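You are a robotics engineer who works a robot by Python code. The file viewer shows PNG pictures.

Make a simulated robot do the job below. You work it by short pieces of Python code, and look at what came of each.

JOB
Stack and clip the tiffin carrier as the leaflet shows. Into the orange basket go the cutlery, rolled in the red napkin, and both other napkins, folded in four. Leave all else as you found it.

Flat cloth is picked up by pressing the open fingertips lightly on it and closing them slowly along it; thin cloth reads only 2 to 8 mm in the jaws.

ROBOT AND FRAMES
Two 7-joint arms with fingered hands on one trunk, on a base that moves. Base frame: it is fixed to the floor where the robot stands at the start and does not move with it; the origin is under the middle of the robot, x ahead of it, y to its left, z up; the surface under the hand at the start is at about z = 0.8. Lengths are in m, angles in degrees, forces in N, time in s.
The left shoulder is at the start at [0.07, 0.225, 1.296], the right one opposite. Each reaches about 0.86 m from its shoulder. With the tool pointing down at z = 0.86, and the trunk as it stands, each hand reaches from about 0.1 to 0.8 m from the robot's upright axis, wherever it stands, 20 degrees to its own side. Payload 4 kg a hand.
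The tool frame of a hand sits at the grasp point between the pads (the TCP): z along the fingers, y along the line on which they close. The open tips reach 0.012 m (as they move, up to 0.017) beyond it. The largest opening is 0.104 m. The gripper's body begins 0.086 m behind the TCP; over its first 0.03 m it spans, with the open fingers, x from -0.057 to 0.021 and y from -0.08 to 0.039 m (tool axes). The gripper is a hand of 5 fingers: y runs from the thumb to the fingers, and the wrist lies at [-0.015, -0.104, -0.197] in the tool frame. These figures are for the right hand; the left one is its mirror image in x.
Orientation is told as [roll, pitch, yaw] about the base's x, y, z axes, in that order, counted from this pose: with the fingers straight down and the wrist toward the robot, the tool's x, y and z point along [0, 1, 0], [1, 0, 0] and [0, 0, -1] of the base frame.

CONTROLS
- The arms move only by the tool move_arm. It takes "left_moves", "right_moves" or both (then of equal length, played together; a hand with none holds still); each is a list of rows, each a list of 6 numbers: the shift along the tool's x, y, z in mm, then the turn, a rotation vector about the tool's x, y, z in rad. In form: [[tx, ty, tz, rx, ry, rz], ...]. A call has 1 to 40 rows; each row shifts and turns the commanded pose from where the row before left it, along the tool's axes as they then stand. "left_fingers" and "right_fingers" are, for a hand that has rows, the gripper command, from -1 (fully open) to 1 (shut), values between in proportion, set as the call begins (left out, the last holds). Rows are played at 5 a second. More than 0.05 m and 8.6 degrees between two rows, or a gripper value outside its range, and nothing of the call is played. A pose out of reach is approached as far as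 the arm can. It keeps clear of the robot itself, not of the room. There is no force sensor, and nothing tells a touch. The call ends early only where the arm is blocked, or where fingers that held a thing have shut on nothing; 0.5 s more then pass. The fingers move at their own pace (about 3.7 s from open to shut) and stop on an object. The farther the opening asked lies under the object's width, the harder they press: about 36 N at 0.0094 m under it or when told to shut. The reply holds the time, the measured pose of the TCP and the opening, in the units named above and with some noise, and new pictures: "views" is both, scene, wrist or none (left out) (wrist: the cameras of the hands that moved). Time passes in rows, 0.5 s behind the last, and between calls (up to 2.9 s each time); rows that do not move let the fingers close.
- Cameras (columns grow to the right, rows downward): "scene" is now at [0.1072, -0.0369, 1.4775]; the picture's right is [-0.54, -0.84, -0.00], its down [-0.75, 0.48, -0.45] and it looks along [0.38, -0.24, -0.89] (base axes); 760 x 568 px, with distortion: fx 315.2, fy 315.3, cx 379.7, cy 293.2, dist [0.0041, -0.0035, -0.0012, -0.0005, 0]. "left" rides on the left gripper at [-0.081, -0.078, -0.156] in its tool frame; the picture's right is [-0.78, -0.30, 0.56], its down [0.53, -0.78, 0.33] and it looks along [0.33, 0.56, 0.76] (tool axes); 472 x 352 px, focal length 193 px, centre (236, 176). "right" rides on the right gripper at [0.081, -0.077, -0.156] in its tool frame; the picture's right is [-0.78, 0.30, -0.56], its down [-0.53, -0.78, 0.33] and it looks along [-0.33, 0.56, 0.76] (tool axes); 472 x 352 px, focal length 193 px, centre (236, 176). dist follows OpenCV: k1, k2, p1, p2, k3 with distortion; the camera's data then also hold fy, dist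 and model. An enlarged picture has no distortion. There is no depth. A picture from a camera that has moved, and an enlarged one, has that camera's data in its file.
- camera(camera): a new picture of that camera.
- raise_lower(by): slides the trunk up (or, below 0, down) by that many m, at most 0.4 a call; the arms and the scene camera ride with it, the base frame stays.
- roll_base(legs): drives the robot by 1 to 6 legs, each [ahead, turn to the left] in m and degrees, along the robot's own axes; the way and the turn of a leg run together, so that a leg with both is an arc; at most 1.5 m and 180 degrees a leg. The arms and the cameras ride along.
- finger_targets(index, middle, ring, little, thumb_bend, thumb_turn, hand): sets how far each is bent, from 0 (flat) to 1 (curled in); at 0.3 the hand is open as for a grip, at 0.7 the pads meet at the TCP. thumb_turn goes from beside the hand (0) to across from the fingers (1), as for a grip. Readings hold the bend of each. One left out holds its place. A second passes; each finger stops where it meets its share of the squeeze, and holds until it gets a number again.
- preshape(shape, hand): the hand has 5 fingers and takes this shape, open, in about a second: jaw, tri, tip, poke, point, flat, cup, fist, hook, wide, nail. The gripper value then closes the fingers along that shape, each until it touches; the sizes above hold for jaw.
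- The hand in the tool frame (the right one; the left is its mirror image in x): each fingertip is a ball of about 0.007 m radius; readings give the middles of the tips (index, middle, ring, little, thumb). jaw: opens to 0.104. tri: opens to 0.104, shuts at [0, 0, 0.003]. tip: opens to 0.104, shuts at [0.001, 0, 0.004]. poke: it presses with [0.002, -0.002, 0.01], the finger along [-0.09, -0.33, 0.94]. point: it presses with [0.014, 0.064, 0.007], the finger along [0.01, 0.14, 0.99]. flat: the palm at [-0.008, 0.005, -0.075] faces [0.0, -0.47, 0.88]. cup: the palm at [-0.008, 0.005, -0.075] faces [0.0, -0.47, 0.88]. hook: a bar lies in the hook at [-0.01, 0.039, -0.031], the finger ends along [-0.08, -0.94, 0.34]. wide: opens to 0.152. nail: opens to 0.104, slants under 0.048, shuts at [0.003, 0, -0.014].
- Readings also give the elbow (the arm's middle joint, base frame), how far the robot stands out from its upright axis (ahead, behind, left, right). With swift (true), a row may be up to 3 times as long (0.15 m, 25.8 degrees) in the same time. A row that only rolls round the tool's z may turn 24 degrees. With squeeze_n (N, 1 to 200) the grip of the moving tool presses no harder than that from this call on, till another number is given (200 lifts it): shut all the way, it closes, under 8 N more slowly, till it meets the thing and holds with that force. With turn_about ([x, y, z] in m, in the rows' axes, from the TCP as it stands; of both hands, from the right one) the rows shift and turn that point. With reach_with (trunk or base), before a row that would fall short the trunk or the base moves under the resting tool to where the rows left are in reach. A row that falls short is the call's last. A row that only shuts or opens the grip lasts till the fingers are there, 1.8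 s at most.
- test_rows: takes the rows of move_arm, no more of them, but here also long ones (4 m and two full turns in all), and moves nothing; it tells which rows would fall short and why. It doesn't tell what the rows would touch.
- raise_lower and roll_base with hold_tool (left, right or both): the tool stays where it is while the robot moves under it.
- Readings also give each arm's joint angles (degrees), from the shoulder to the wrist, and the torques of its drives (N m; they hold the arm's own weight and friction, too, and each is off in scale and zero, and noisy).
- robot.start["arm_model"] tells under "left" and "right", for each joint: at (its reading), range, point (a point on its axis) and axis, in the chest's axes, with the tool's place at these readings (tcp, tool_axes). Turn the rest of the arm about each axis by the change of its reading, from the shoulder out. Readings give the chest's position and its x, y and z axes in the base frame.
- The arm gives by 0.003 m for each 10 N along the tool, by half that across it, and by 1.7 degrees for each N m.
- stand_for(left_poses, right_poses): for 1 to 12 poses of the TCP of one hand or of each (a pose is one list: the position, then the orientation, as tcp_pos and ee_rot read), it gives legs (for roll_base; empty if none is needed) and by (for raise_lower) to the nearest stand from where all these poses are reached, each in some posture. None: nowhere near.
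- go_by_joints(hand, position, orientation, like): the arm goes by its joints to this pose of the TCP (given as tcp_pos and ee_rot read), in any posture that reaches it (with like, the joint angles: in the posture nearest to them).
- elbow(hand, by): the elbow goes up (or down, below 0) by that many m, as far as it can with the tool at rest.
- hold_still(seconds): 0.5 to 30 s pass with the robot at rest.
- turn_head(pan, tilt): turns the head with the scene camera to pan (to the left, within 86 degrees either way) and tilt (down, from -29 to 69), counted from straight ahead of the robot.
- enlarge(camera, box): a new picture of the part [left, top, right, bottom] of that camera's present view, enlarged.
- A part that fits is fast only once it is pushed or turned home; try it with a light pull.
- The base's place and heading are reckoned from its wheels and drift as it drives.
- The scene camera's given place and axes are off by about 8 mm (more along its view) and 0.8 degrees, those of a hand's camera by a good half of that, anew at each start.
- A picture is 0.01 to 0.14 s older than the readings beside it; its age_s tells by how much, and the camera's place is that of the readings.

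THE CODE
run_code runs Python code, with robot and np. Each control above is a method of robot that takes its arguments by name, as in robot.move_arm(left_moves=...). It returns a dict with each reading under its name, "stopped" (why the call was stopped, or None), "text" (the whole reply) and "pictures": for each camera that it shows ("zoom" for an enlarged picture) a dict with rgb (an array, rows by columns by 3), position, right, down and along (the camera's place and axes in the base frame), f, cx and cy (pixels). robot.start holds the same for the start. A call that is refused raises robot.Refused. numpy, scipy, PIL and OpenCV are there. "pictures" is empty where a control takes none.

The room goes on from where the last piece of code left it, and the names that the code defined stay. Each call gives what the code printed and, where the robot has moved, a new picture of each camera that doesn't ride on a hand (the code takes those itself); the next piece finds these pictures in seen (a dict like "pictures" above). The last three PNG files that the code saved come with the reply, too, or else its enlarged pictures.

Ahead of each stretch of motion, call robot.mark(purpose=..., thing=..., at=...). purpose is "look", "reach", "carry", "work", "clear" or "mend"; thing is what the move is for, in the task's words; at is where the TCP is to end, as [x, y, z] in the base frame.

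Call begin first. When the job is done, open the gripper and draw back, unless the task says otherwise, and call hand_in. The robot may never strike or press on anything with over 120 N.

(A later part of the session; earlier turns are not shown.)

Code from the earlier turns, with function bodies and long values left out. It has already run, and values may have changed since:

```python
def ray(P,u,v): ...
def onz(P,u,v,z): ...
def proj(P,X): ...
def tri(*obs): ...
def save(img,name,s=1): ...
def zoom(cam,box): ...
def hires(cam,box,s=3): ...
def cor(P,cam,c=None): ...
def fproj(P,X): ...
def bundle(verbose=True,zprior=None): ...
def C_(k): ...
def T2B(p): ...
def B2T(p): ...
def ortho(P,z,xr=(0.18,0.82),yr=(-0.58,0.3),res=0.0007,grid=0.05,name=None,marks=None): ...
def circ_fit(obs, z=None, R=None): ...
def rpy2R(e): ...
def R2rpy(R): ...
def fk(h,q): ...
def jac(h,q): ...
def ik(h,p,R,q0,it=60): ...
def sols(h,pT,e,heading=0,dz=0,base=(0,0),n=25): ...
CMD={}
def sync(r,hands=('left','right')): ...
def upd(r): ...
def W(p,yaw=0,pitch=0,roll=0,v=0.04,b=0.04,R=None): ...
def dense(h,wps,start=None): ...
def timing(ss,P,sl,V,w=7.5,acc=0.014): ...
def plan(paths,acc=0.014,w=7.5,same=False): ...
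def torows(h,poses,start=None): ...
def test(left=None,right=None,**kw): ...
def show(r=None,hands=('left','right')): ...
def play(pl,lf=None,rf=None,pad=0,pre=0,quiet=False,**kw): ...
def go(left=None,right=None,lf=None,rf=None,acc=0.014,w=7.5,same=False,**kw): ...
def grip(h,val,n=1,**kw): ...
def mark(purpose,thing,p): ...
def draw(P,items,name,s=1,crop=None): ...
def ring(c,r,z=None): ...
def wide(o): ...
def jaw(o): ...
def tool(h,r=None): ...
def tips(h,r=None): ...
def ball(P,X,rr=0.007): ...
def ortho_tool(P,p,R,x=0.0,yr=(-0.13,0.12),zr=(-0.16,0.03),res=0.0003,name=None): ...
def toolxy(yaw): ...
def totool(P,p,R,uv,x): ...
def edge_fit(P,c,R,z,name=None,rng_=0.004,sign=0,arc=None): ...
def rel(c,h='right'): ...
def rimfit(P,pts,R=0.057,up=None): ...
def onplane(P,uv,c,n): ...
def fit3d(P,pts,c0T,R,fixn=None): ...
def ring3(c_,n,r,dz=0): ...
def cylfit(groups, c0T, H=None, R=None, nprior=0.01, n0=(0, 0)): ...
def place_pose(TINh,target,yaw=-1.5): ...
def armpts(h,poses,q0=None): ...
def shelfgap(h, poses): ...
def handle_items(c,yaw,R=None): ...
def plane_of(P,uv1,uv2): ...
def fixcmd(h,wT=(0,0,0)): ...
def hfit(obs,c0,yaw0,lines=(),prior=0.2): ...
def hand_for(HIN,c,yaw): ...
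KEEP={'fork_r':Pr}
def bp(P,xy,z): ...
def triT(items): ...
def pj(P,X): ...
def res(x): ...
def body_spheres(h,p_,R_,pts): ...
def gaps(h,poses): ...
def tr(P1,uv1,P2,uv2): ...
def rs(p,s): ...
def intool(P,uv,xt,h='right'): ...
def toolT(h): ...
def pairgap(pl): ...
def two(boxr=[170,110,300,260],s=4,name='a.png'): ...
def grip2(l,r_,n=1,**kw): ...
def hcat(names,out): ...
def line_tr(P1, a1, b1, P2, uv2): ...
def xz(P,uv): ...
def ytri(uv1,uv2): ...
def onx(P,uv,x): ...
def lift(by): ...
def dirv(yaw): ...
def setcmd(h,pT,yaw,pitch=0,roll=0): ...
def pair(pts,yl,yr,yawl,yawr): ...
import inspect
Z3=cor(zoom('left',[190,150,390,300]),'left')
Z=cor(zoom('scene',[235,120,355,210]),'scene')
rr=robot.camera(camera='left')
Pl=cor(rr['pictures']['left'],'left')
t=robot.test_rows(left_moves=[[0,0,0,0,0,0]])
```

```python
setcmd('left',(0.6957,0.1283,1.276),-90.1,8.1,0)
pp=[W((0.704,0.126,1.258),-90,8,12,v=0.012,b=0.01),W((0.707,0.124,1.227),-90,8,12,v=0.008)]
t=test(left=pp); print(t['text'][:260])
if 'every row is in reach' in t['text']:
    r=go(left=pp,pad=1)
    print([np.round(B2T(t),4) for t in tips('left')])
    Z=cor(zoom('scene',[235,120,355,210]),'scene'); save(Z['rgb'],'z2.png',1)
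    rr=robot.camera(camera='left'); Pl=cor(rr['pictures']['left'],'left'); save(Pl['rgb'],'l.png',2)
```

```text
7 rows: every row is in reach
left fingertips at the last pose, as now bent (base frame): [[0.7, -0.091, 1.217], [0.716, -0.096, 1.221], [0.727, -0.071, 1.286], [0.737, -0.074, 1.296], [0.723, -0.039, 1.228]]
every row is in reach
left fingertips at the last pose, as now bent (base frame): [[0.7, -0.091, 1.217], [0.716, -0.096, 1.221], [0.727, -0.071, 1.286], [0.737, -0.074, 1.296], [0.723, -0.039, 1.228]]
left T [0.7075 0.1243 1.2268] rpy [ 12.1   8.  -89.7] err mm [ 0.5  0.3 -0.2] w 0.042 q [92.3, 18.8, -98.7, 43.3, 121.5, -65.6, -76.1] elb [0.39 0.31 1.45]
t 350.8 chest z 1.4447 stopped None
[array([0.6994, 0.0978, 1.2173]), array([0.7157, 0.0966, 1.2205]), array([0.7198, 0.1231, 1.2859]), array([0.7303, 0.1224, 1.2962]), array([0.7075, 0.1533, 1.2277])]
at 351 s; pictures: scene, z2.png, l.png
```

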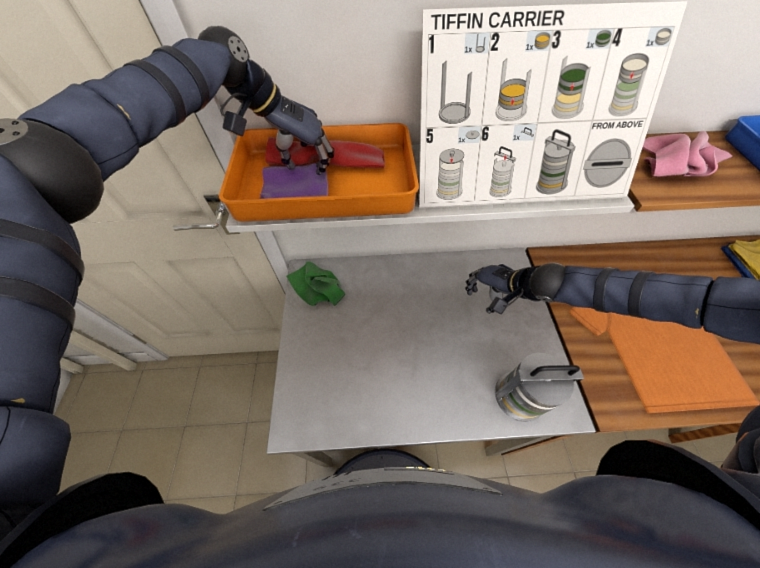

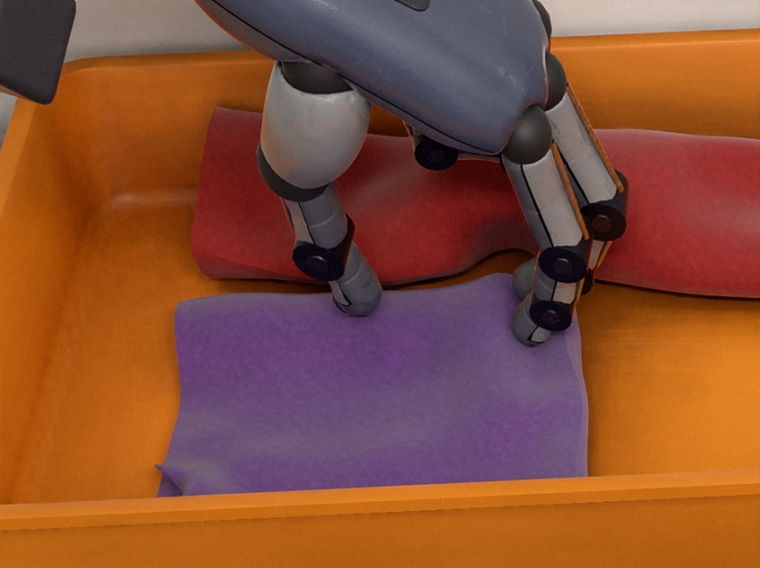

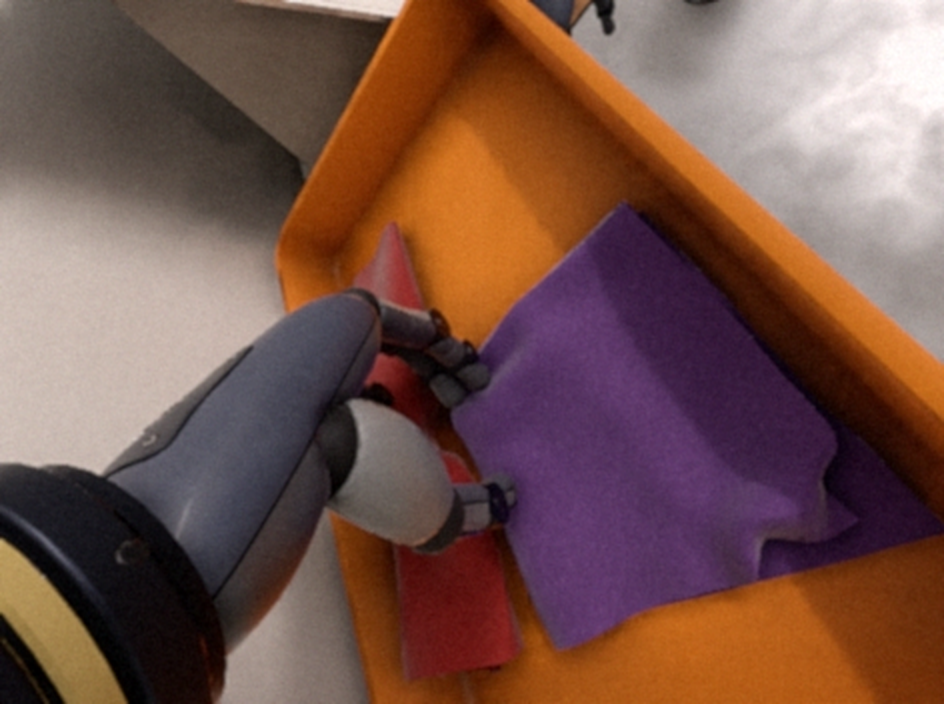

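```python
Zg2=cor(zoom('scene',[275,252,359,315]),'scene'); KEEP['Zg2']=Zg2
save(np.clip((Zg2['rgb'].astype(float)/255)**0.7*255,0,255).astype(np.uint8),'z.png',1.5)
save(np.clip((KEEP['Zg']['rgb'].astype(float)/255)**0.7*255,0,255).astype(np.uint8),'z2.png',1.5)
save(np.clip((KEEP['Zgl']['rgb'].astype(float)/255)**0.7*255,0,255).astype(np.uint8),'z3.png',2)
print({k:(v['rgb'].shape, np.round(B2T(v['position']),3)) for k,v in KEEP.items() if isinstance(v,dict) and 'rgb' in v})
```

```text
{'fork_r': ((1056, 1080, 3), array([ 0.306, -0.57 ,  1.174])), 'fork_r2': ((960, 960, 3), array([ 0.289, -0.562,  0.999])), 'r4': ((810, 840, 3), array([ 0.368, -0.056,  1.005])), 's4': ((750, 900, 3), array([0.115, 0.011, 1.506])), 'basket': ((620, 1120, 3), array([0.115, 0.011, 1.505])), 'Zp': ((568, 760, 3), array([0.115, 0.012, 1.506])), 'Zg': ((568, 760, 3), array([0.115, 0.012, 1.506])), 'Zgl': ((352, 472, 3), array([0.387, 0.17 , 1.053])), 'Zpb': ((568, 760, 3), array([ 0.117, -0.001,  1.644])), 'Plpb': ((352, 472, 3), array([0.596, 0.186, 1.467])), 'Zg2': ((568, 760, 3), array([ 0.117, -0.   ,  1.645]))}
at 351 s; pictures: z.png, z2.png, z3.png
```

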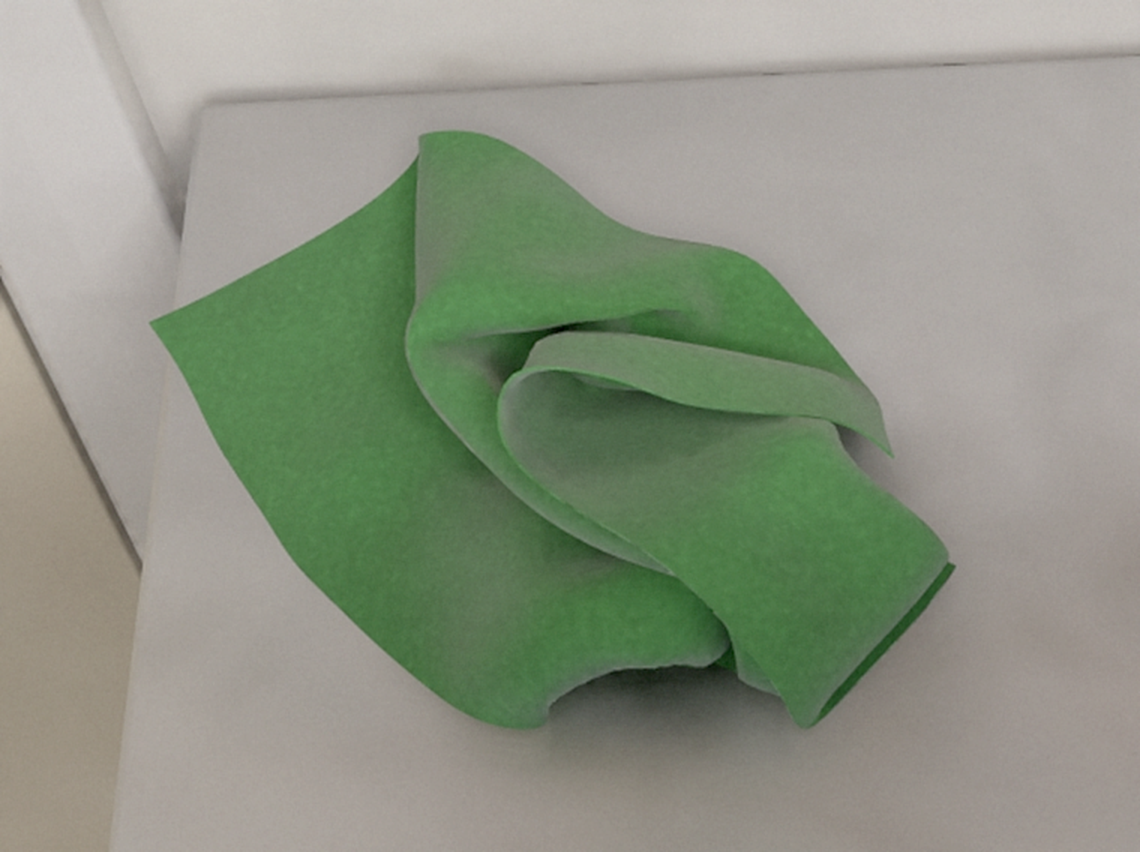

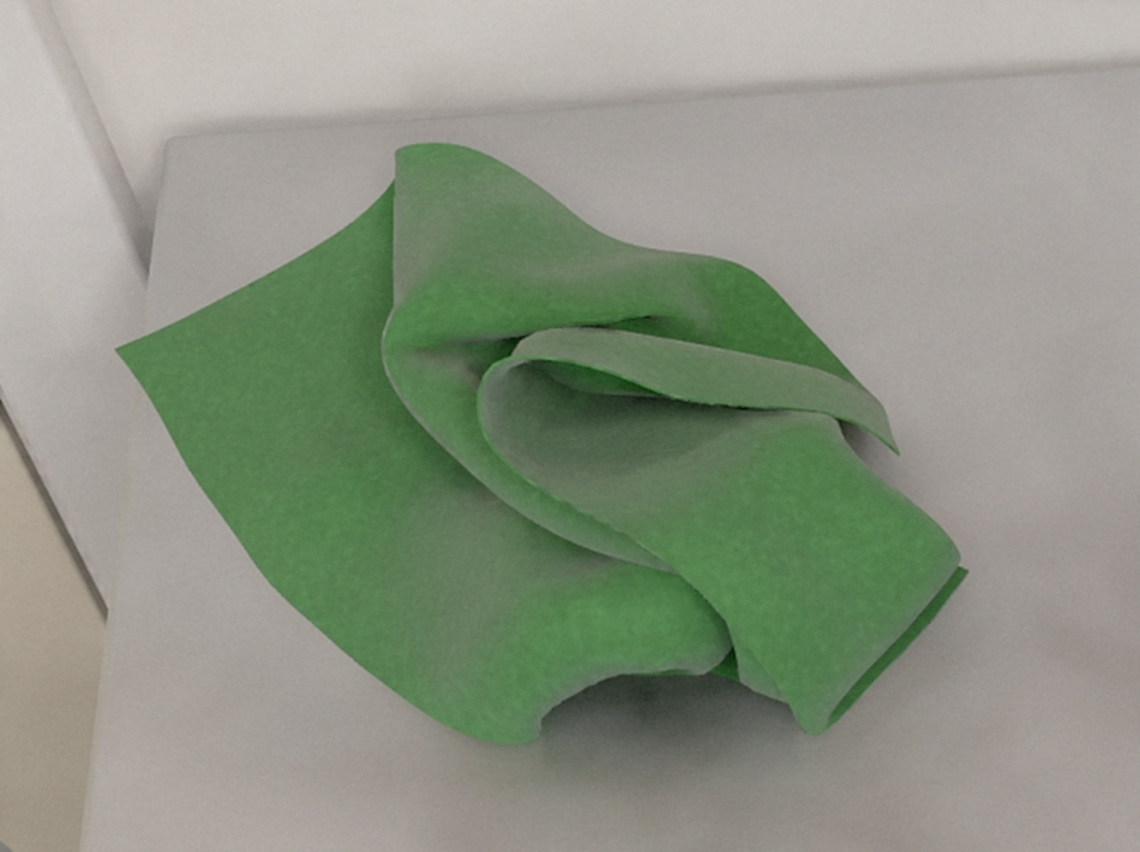

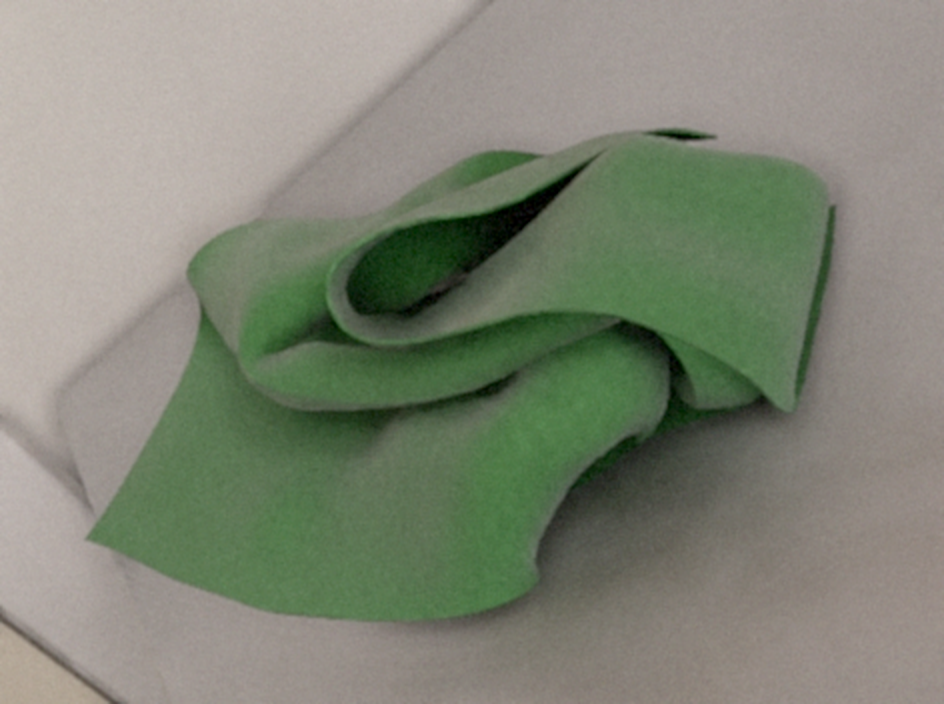

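```python
ortho(Zg2,0.801,xr=(0.58,0.82),yr=(0.06,0.32),res=0.0003,grid=0.02,name='o1.png')
for P,pts in [(Zg2,[(150,322),(205,430),(295,562),(420,155),(350,215)]),(KEEP['Zg'],[(117,349),(185,462),(275,587),(395,182),(330,238)])]:
    print([np.round(onz(P,(u/1.5,v/1.5),0.801),4) for u,v in pts])
print([np.round(onz(KEEP['Zgl'],(u/2,v/2),0.801),4) for u,v in [(87,540),(180,583),(275,612),(200,320),(160,420)]])
print(tr(Zg2,(150/1.5,322/1.5),KEEP['Zgl'],(87/2,540/2)))
print(tr(Zg2,(893/1.5,456/1.5),KEEP['Zgl'],(716/2,136/2)))
print('table edge',[np.round(onz(Zg2,(u/1.5,v/1.5),0.799),4) for u,v in [(203,106),(172,350),(140,600),(112,850)]])
```

```text
Traceback (most recent call last):
  File "code207", line 3, in <module>
    print([np.round(onz(P,(u/1.5,v/1.5),0.801),4) for u,v in pts])
                    ~~~^^^^^^^^^^^^^^^^^^^^^^^
TypeError: onz() missing 1 required positional argument: 'z'
at 351 s; pictures: o1.png
```

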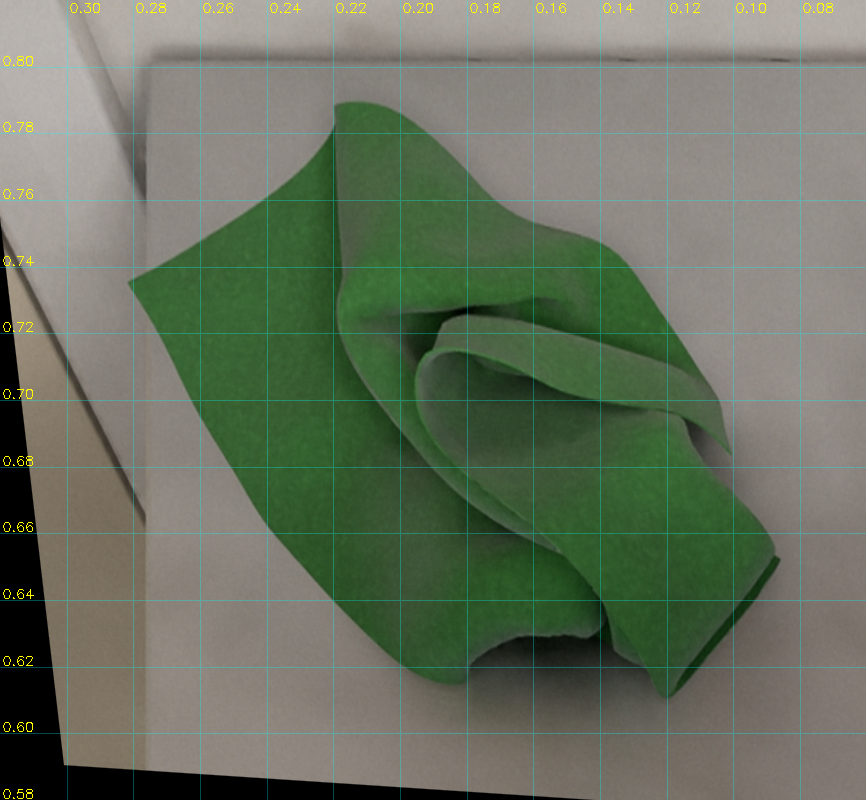

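```python
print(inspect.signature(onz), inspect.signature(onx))
Zgr=cor(zoom('right',[85,0,165,60]),'right'); KEEP['Zgr']=Zgr
save(np.clip((Zgr['rgb'].astype(float)/255)**0.6*255,0,255).astype(np.uint8),'z.png',2)
print(np.round(B2T(Zgr['position']),3))
print(tr(Zg2,(150/1.5,322/1.5),KEEP['Zgl'],(87/2,540/2)))
print(tr(Zg2,(893/1.5,456/1.5),KEEP['Zgl'],(716/2,136/2)))
print(tr(Zg2,(808/1.5,726/1.5),KEEP['Zgl'],(793/2,411/2)))
print(tr(Zg2,(955/1.5,566/1.5),KEEP['Zgl'],(835/2,207/2)))
```

```text
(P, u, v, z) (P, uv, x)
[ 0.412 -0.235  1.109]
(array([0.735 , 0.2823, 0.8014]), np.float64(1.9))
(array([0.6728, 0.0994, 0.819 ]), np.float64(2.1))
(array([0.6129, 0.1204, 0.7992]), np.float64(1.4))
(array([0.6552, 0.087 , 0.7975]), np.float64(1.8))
at 351 s; pictures: z.png
```

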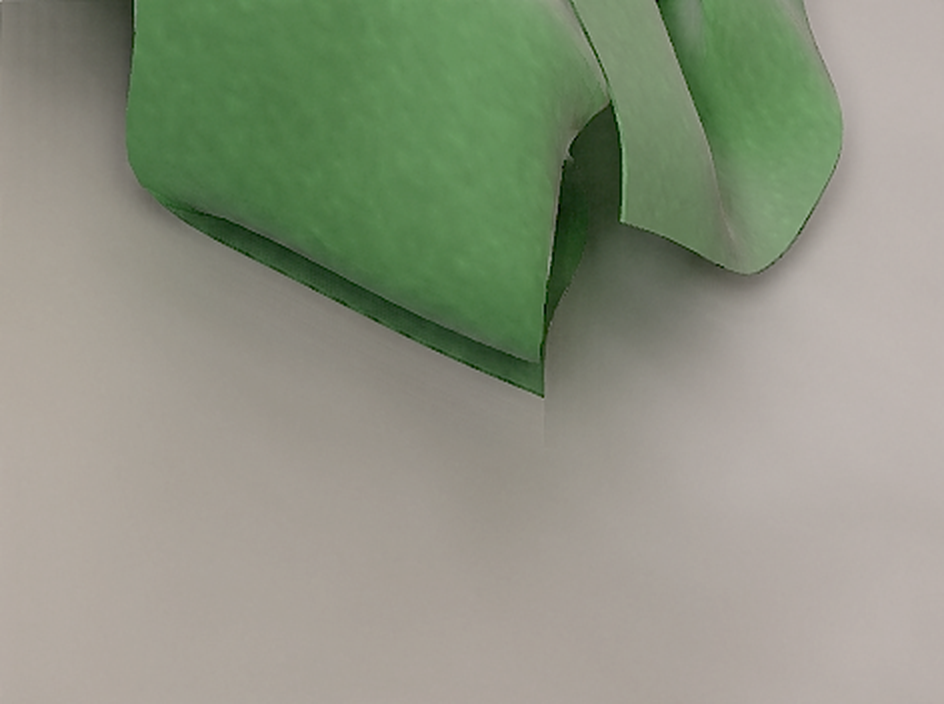

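```python
Zg3=cor(zoom('scene',[305,268,353,304]),'scene'); KEEP['Zg3']=Zg3
def br(P,g=0.65): return np.clip((P['rgb'].astype(float)/255)**g*255,0,255).astype(np.uint8)
save(br(Zg3),'z2.png',1.5)
print(tr(Zg2,(893/1.5,456/1.5),Zgr,(622/2,221/2)))
print(tr(KEEP['Zgl'],(716/2,136/2),Zgr,(622/2,221/2)))
print(tr(Zg2,(955/1.5,566/1.5),Zgr,(543/2,396/2)))
print('valley',onz(Zgr,750/2,273/2,0.801), onz(Zg2,880/1.5,402/1.5,0.801))
def curve3(P1,c1,P2,c2,s1,s2):
    c2=np.array(c2,float); dense=np.vstack([np.linspace(c2[i],c2[i+1],30) for i in range(len(c2)-1)])
    out=[]
    for u in c1:
        best=min(((tr(P1,(u[0]/s1,u[1]/s1),P2,(d[0]/s2,d[1]/s2)),d) for d in dense),key=lambda x:x[0][1])
        out.append(best[0][0]); print(u,np.round(best[0][0],4),best[0][1],np.round(best[1]))
    return np.array(out)
hem=curve3(Zgr,[(622,221),(620,160),(610,95),(595,50),(572,0)],Zg2,[(893,456),(870,438),(845,424),(800,416),(750,412),(700,406),(650,393),(600,375),(550,368)],2,1.5)
```

```text
(array([0.6711, 0.0984, 0.82  ]), np.float64(0.3))
(array([0.6726, 0.1001, 0.8192]), np.float64(1.5))
(array([0.653 , 0.0862, 0.7995]), np.float64(0.1))
valley [ 0.7106 -0.0794  0.801 ] [ 0.7024 -0.0844  0.801 ]
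(622, 221) [0.6711 0.0984 0.82  ] 0.3 [893. 456.]
(620, 160) [0.6722 0.1028 0.8263] 0.0 [871. 439.]
(610, 95) [0.6754 0.1116 0.8294] 0.0 [831. 422.]
(595, 50) [0.7066 0.1581 0.7997] 0.0 [655. 394.]
(572, 0) [0.6979 0.1539 0.8109] 0.0 [664. 397.]
at 351 s; pictures: z2.png
```

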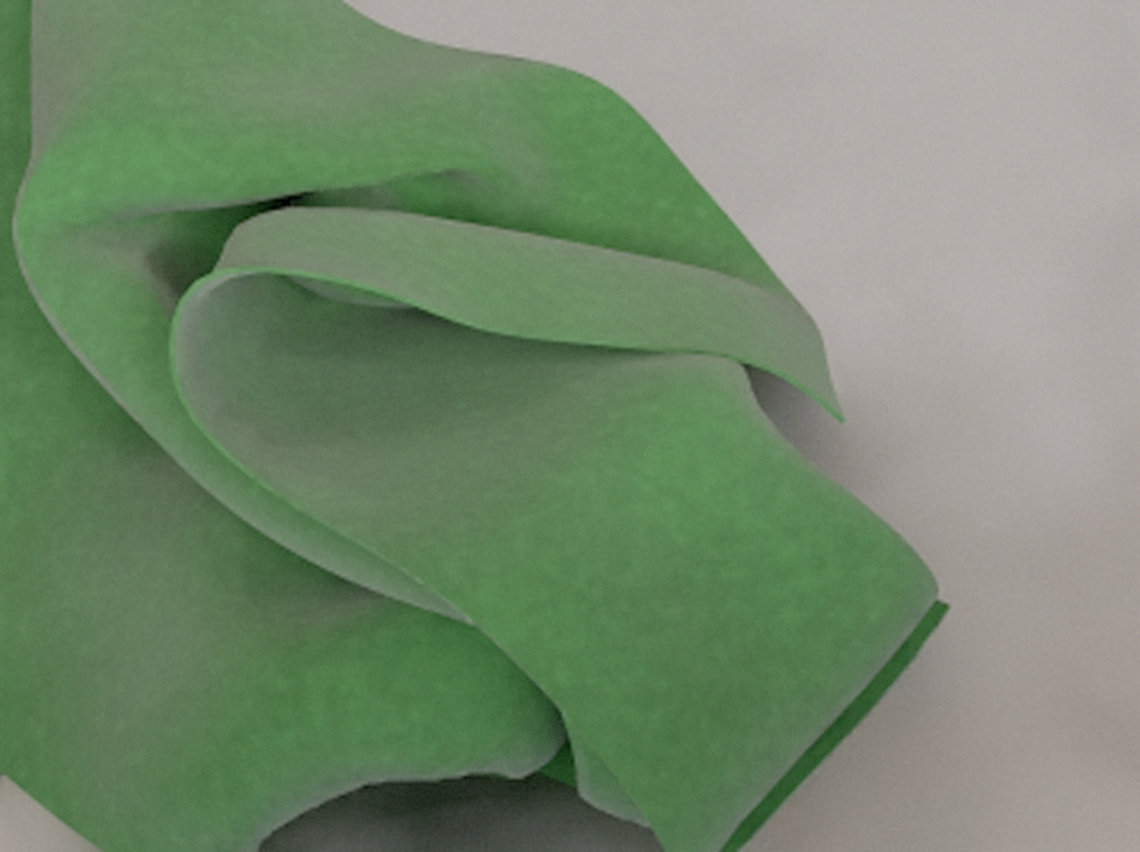

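```python
pp=[W((0.698,0.128,1.285),-88,6,12,v=0.025,b=0.025),W((0.58,0.17,1.315),-78,2,12,v=0.04,b=0.05),W((0.465,0.215,1.29),-66,0,13,v=0.04,b=0.06),W((0.46,0.24,1.10),-55,0,15,v=0.04)]
t=test(left=pp); print(t['text'][:60])
pl=plan({'left':pp}) 
print(type(pl), pl.keys() if isinstance(pl,dict) else len(pl))
```

```text
16 rows: every row is in reach
left fingertips at the last pose, as now bent (base frame): [[0.509, 0.081, 1.093], [0.525, 0.086, 1.098], [0.514, 0.12, 1.159], [0.523, 0.124, 1.169], [0.498, 0.137, 1.096]]
every row is in reach
left fingertips at the last pose, as n
<class 'dict'> dict_keys(['left'])
at 351 s; pictures: scene
```

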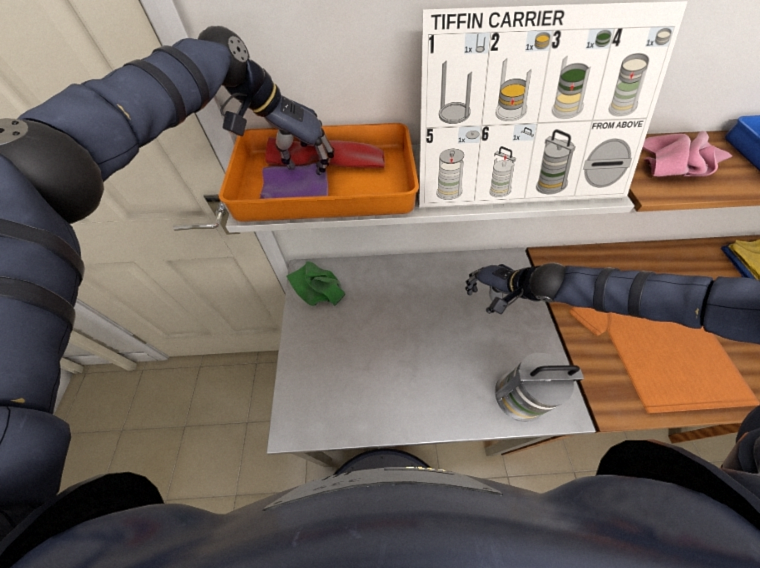

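```python
mark('clear','purple napkin',(0.46,0.24,1.10))
r=go(left=pp)
Z=cor(zoom('scene',[235,120,355,210]),'scene'); save(Z['rgb'],'z2.png',1)
rr=robot.camera(camera='left'); Pl=cor(rr['pictures']['left'],'left'); save(Pl['rgb'],'l.png',2)
print([l for l in r['text'].split('\n') if 'stand' in l or 'ahead' in l or 'out' in l])
```

```text
left T [0.4597 0.2388 1.0989] rpy [ 14.8  -0.2 -54.7] err mm [-0.3 -1.2 -1.1] w 0.042 q [87.1, 70.0, -117.7, 122.5, 44.7, -30.4, 16.6] elb [0.2  0.53 1.43]
t 354.6 chest z 1.4442 stopped None
["left joints allow a turn about the tool's z of: [10.0, -140.0]", 'stands out: [0.58, 0.27, 0.6, 0.56]']
at 355 s; pictures: scene, z2.png, l.png
```

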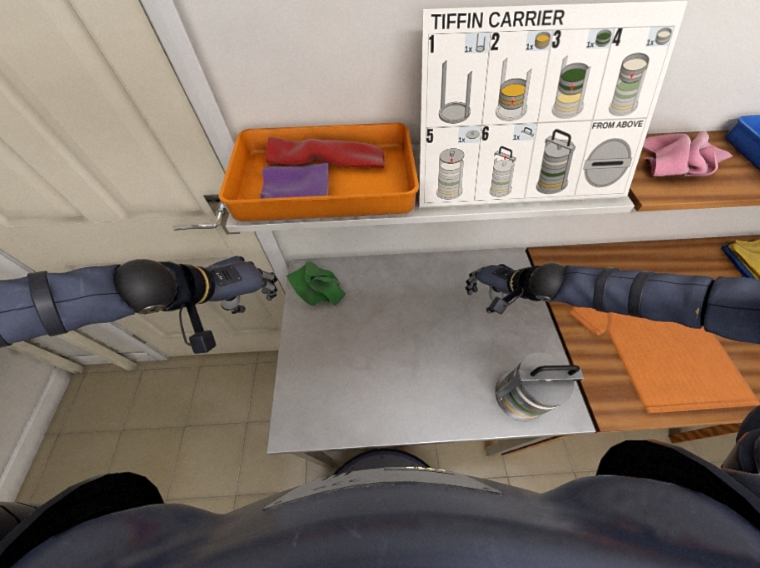

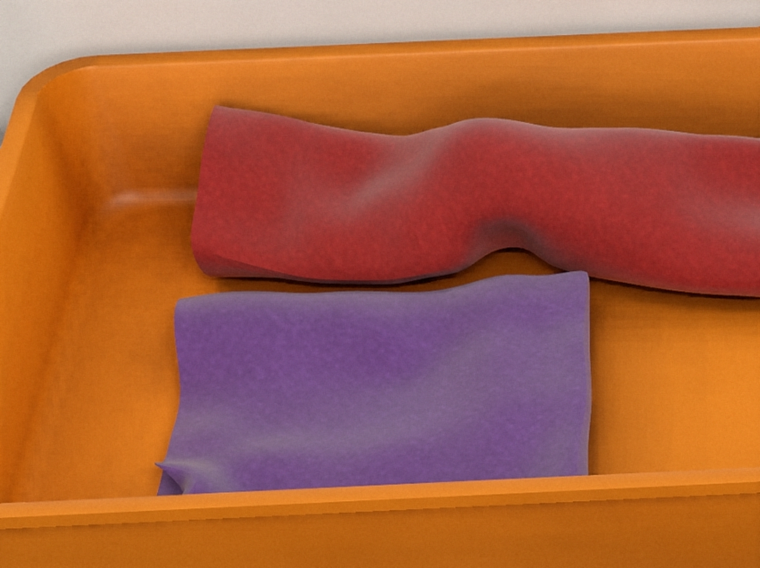

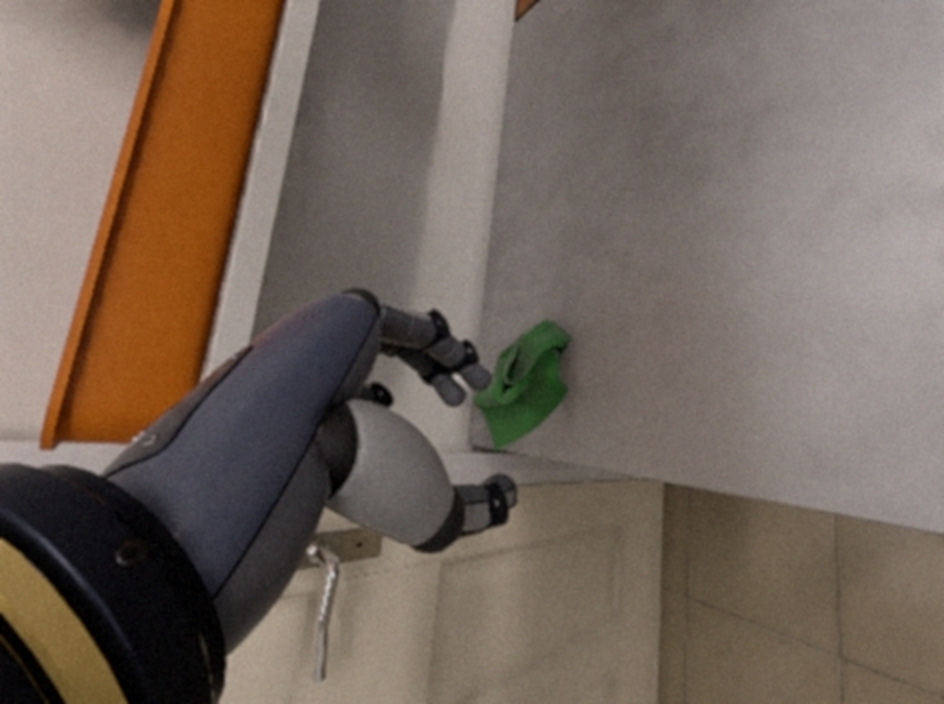

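```python
Ps=cor(seen['scene'],'scene')
print('door lever',tr(Ps,(175,230),Pl,(320/2,678/2)),tr(Ps,(214,226),Pl,(333/2,567/2)))
mark('reach','green napkin',(0.723,0.257,0.811))
z0=r['chest_pos'][2] if 'chest_pos' in r else None
print([k for k in r.keys()])
r=robot.raise_lower(by=-0.185,hold_tool='right')
upd(r); show(r)
```

```text
door lever (array([0.7452, 0.5216, 1.0211]), np.float64(0.7)) (array([0.7482, 0.4146, 1.0255]), np.float64(2.7))
['stopped', 'text', 'time', 'left_tcp_pos', 'left_ee_rot', 'left_width', 'left_shape', 'left_bend', 'left_fingertips', 'left_joint angles', 'left_joint torques', 'left_elbow', 'right_tcp_pos', 'right_ee_rot', 'right_width', 'right_shape', 'right_bend', 'right_fingertips', 'right_joint angles', 'right_joint torques', 'right_elbow', "left joints allow a turn about the tool's z of", 'trunk travel left (down, up)', 'robot x, y, heading', 'stands out', 'chest position', 'chest axes', 'head pan, tilt', 'pictures']
left T [0.4598 0.2393 0.9151] rpy [ 14.9  -0.2 -54.7] err mm [  -0.2   -0.7 -184.9] w 0.042 q [88.8, 69.7, -119.6, 122.4, 44.3, -29.9, 17.3] elb [0.2  0.53 1.25]
right T [ 0.5153 -0.2752  0.9557] rpy [ 0.1  0.1 26.5] err mm [ 0.3 -0.2  0.7] w 0.0498 q [82.0, 69.4, -100.2, 112.1, 64.4, -40.2, 26.6] elb [ 0.2  -0.53  1.24]
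t 358.0 chest z 1.26 stopped None
at 358 s; pictures: scene
```

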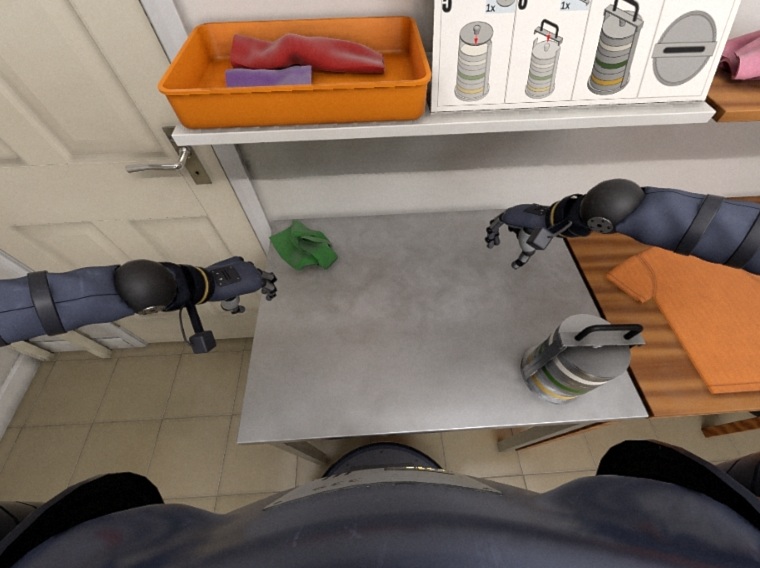

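```python
CMD['left']=(CMD['left'][0]+np.array([0,0,-0.1842]),CMD['left'][1])
rr=robot.camera(camera='left'); Pl=cor(rr['pictures']['left'],'left'); save(Pl['rgb'],'l0.png',2)
pp=[W((0.64,0.265,0.875),-55,-2,15,v=0.04,b=0.05),W((0.719,0.259,0.842),-55,-2.5,15,v=0.025)]
p2=[W((0.722,0.258,0.812),-55,-2.5,15,v=0.01),W((0.731,0.244,0.812),-55,-2.5,15,v=0.01)]
t=test(left=pp+p2); print(t['text'][:260])
pl=plan({'left':pp+p2})['left']
print(type(pl),len(pl)); 
try:
    print(gaps('left',pl if isinstance(pl[0],tuple) else pl[1]))
except Exception as e: print(e, pl[0])
```

```text
15 rows: every row is in reach
left fingertips at the last pose, as now bent (base frame): [[0.772, 0.013, 0.806], [0.787, 0.019, 0.81], [0.775, 0.055, 0.87], [0.784, 0.059, 0.88], [0.76, 0.07, 0.807]]
every row is in reach
left fingertips at the last pose, as now bent (base frame): [[0.772, 0.013, 0.806], [0.787, 0.019, 0.81], [0.775, 0.055, 0.87], [0.784, 0.059, 0.88], [0.76, 0.07, 0.807]]
<class 'list'> 15
{'carrier': (0.511, 'knuckle'), 'shelf': (0.083, 'forearm'), 'wall': (0.023, 'knuckle'), 'table': (0.045, 'knuckle')}
at 358 s; pictures: scene, l0.png
```

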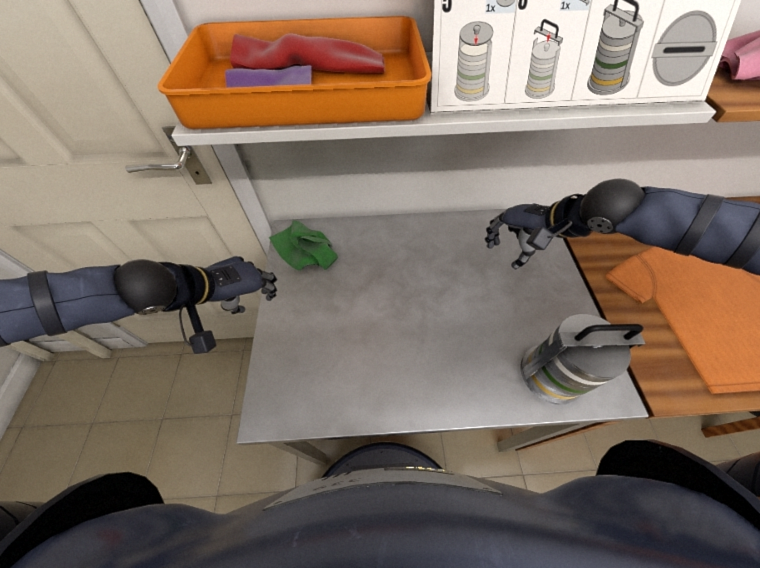

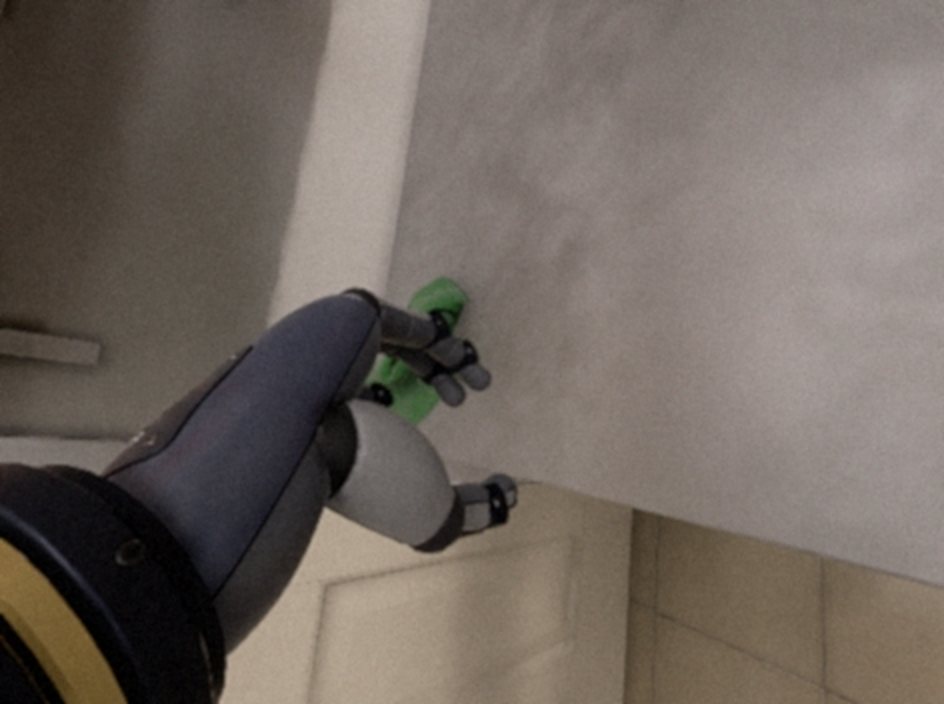

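```python
print('bracket',onx(Pl,(50,176),0.805),onx(Pl,(1,171),0.805))
r=go(left=pp,lf=jaw(0.036))
print([np.round(B2T(t),4) for t in tips('left')])
Zl=cor(zoom('left',[180,140,320,280]),'left'); save(br(Zl,0.7),'z.png',2)
Zs=cor(zoom('scene',[250,200,350,275]),'scene'); save(br(Zs,0.8),'z2.png',1)
ortho(Zl,0.801,xr=(0.66,0.80),yr=(0.18,0.32),res=0.0002,grid=0.01,name='o1.png')
```

```text
bracket [0.805 0.215 1.07 ] [0.805 0.218 1.128]
left T [0.7185 0.2581 0.8406] rpy [ 15.   -2.6 -54.9] err mm [-0.5 -0.9 -1.4] w 0.036 q [68.5, 31.7, -93.3, 44.5, 117.7, -30.7, -66.9] elb [0.34 0.38 1.15]
t 360.6 chest z 1.261 stopped None
[array([0.7265, 0.2329, 0.8347]), array([0.7401, 0.2422, 0.8399]), array([0.7205, 0.2714, 0.8994]), array([0.7265, 0.2784, 0.9089]), array([0.7041, 0.2804, 0.8363])]
at 361 s; pictures: scene, z.png, z2.png, o1.png
```

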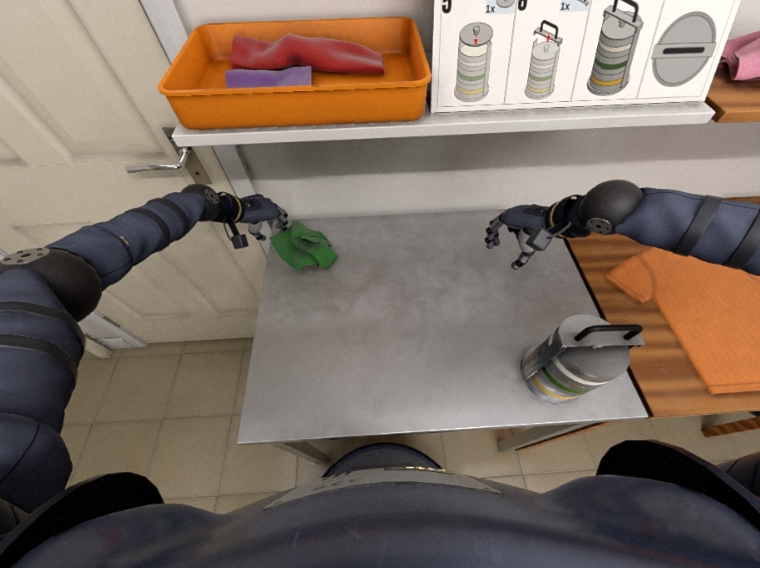

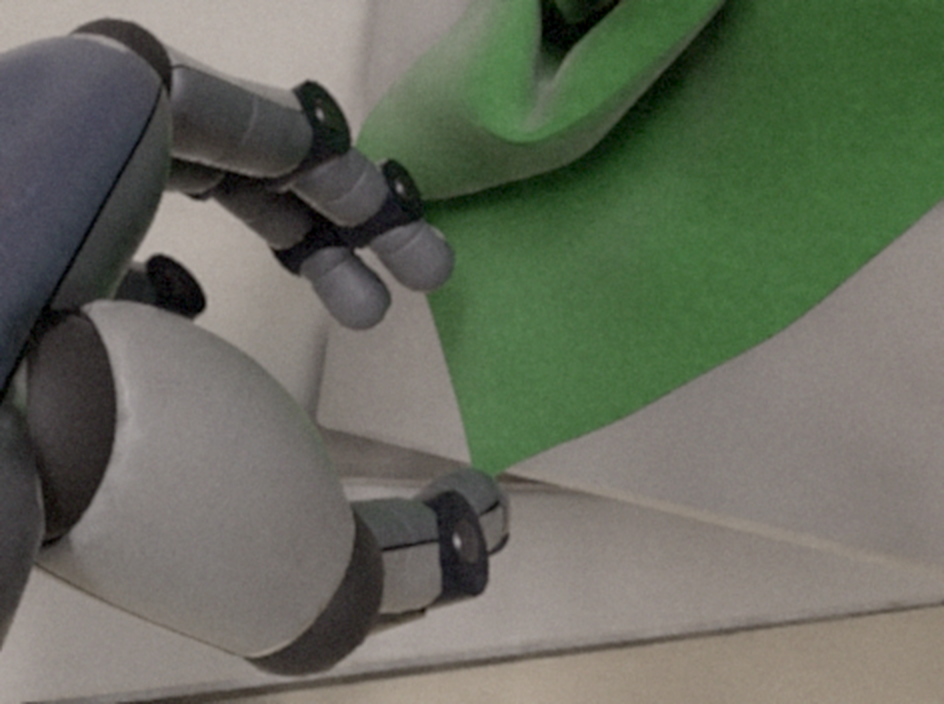

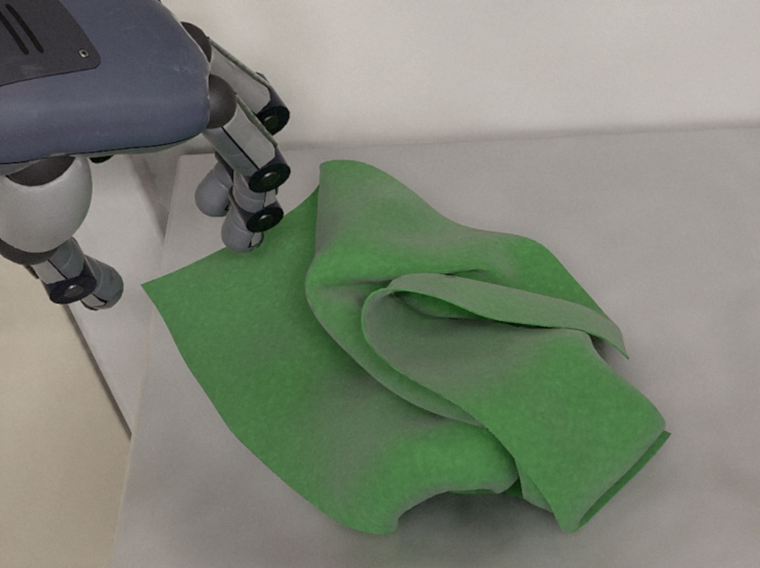

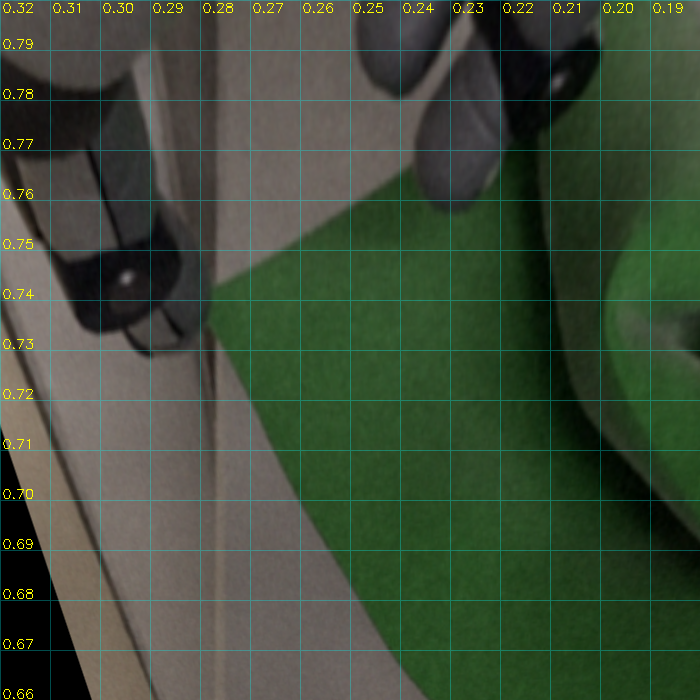

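```python
p1=[W((0.7264,0.256,0.8141),-55,-4,15,v=0.008)]
fw=np.array([*dirv(-55)[:2],0])
p2=[W(np.array([0.7264,0.256,0.8124])+0.016*fw,-55,-8,12,v=0.0027)]
t=test(left=p1+p2); print(t['text'][:40])
r=go(left=p1)
print([np.round(B2T(t),4) for t in tips('left')])
Zl=cor(zoom('left',[180,140,320,280]),'left'); save(br(Zl,0.7),'z.png',2)
Zs=cor(zoom('scene',[250,205,330,265]),'scene'); save(br(Zs,0.8),'z2.png',1)
```

```text
10 rows: every row is in reach
left fingertips at the last pose, as now bent (base frame): [[0.775, 0.013, 0.809], [0.79, 0.019, 0.812], [0.781, 0.058, 0.868], [0.789, 0.064, 0.877], [0.766, 0.064, 0.805]]
every row is in reach
left fingertips at
left T [0.7261 0.2553 0.8131] rpy [ 14.9  -4.3 -54.8] err mm [-0.3 -0.7 -1. ] w 0.036 q [63.6, 26.2, -85.7, 33.4, 121.9, -32.7, -78.3] elb [0.35 0.35 1.13]
t 361.9 chest z 1.2611 stopped None
[array([0.7342, 0.2299, 0.808 ]), array([0.7477, 0.2395, 0.8131]), array([0.7271, 0.2701, 0.8716]), array([0.733 , 0.2774, 0.881 ]), array([0.7118, 0.2774, 0.808 ])]
at 362 s; pictures: scene, z.png, z2.png
```

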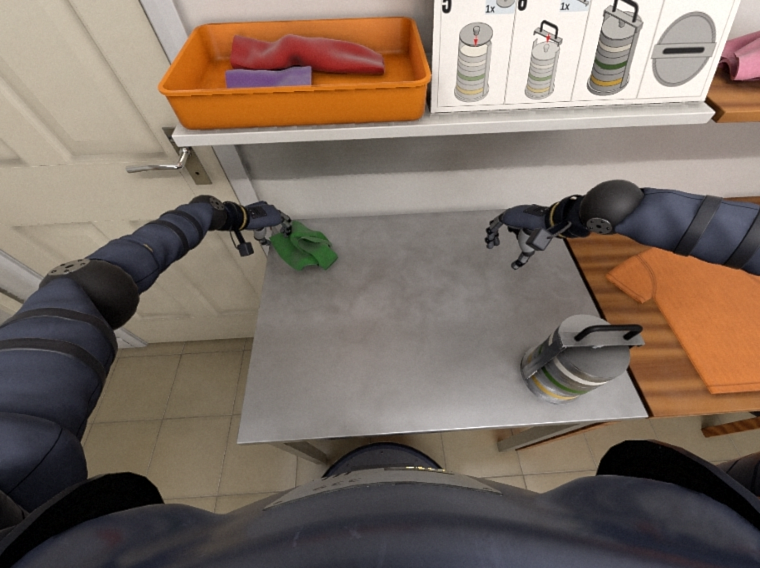

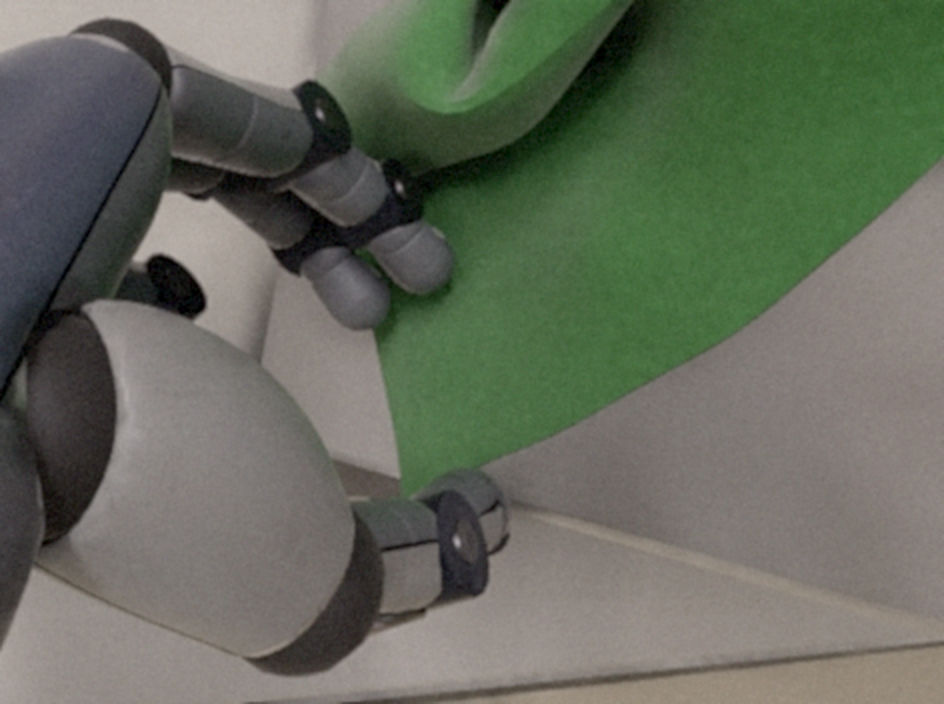

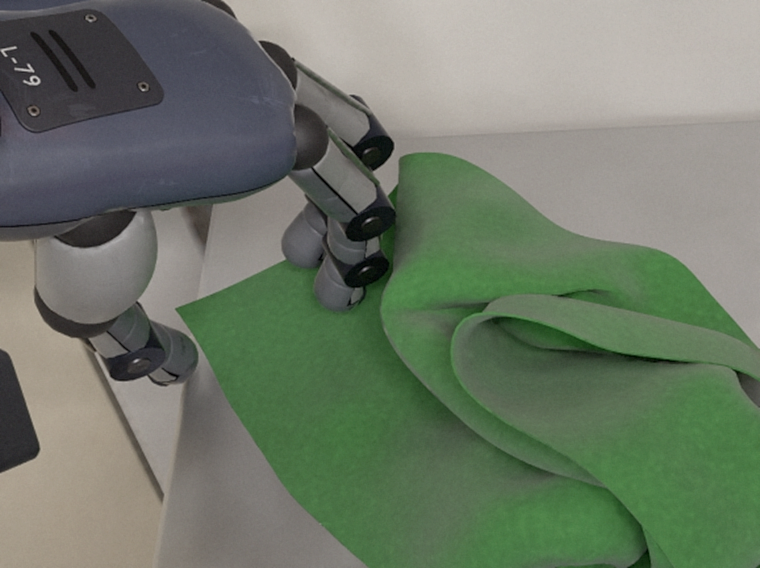

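```python
p2=[W(np.array([0.7264,0.256,0.8132])+0.002*fw,-55,-4.4,14.7,v=0.0027,b=0.001),W(np.array([0.7264,0.256,0.8118])+0.016*fw,-55,-8,12,v=0.0027)]
r=go(left=p2,lf=1,squeeze_n=15,pad=3)
print([np.round(B2T(t),4) for t in tips('left')])
Zl=cor(zoom('left',[180,140,320,280]),'left'); save(br(Zl,0.7),'z.png',2)
Zs=cor(zoom('scene',[250,205,330,265]),'scene'); save(br(Zs,0.8),'z2.png',1)
```

```text
left T [0.7343 0.2514 0.8111] rpy [ 12.2  -7.5 -54.4] err mm [-1.3  8.5 -0.7] w 0.0 q [62.7, 18.7, -77.3, 17.1, 127.5, -40.5, -90.6] elb [0.36 0.31 1.12]
t 364.4 chest z 1.261 stopped None
[array([0.7248, 0.2555, 0.8085]), array([0.7379, 0.264 , 0.8116]), array([0.7359, 0.2708, 0.8756]), array([0.7421, 0.2774, 0.8821]), array([0.7271, 0.274 , 0.8068])]
at 365 s; pictures: scene, z.png, z2.png
```

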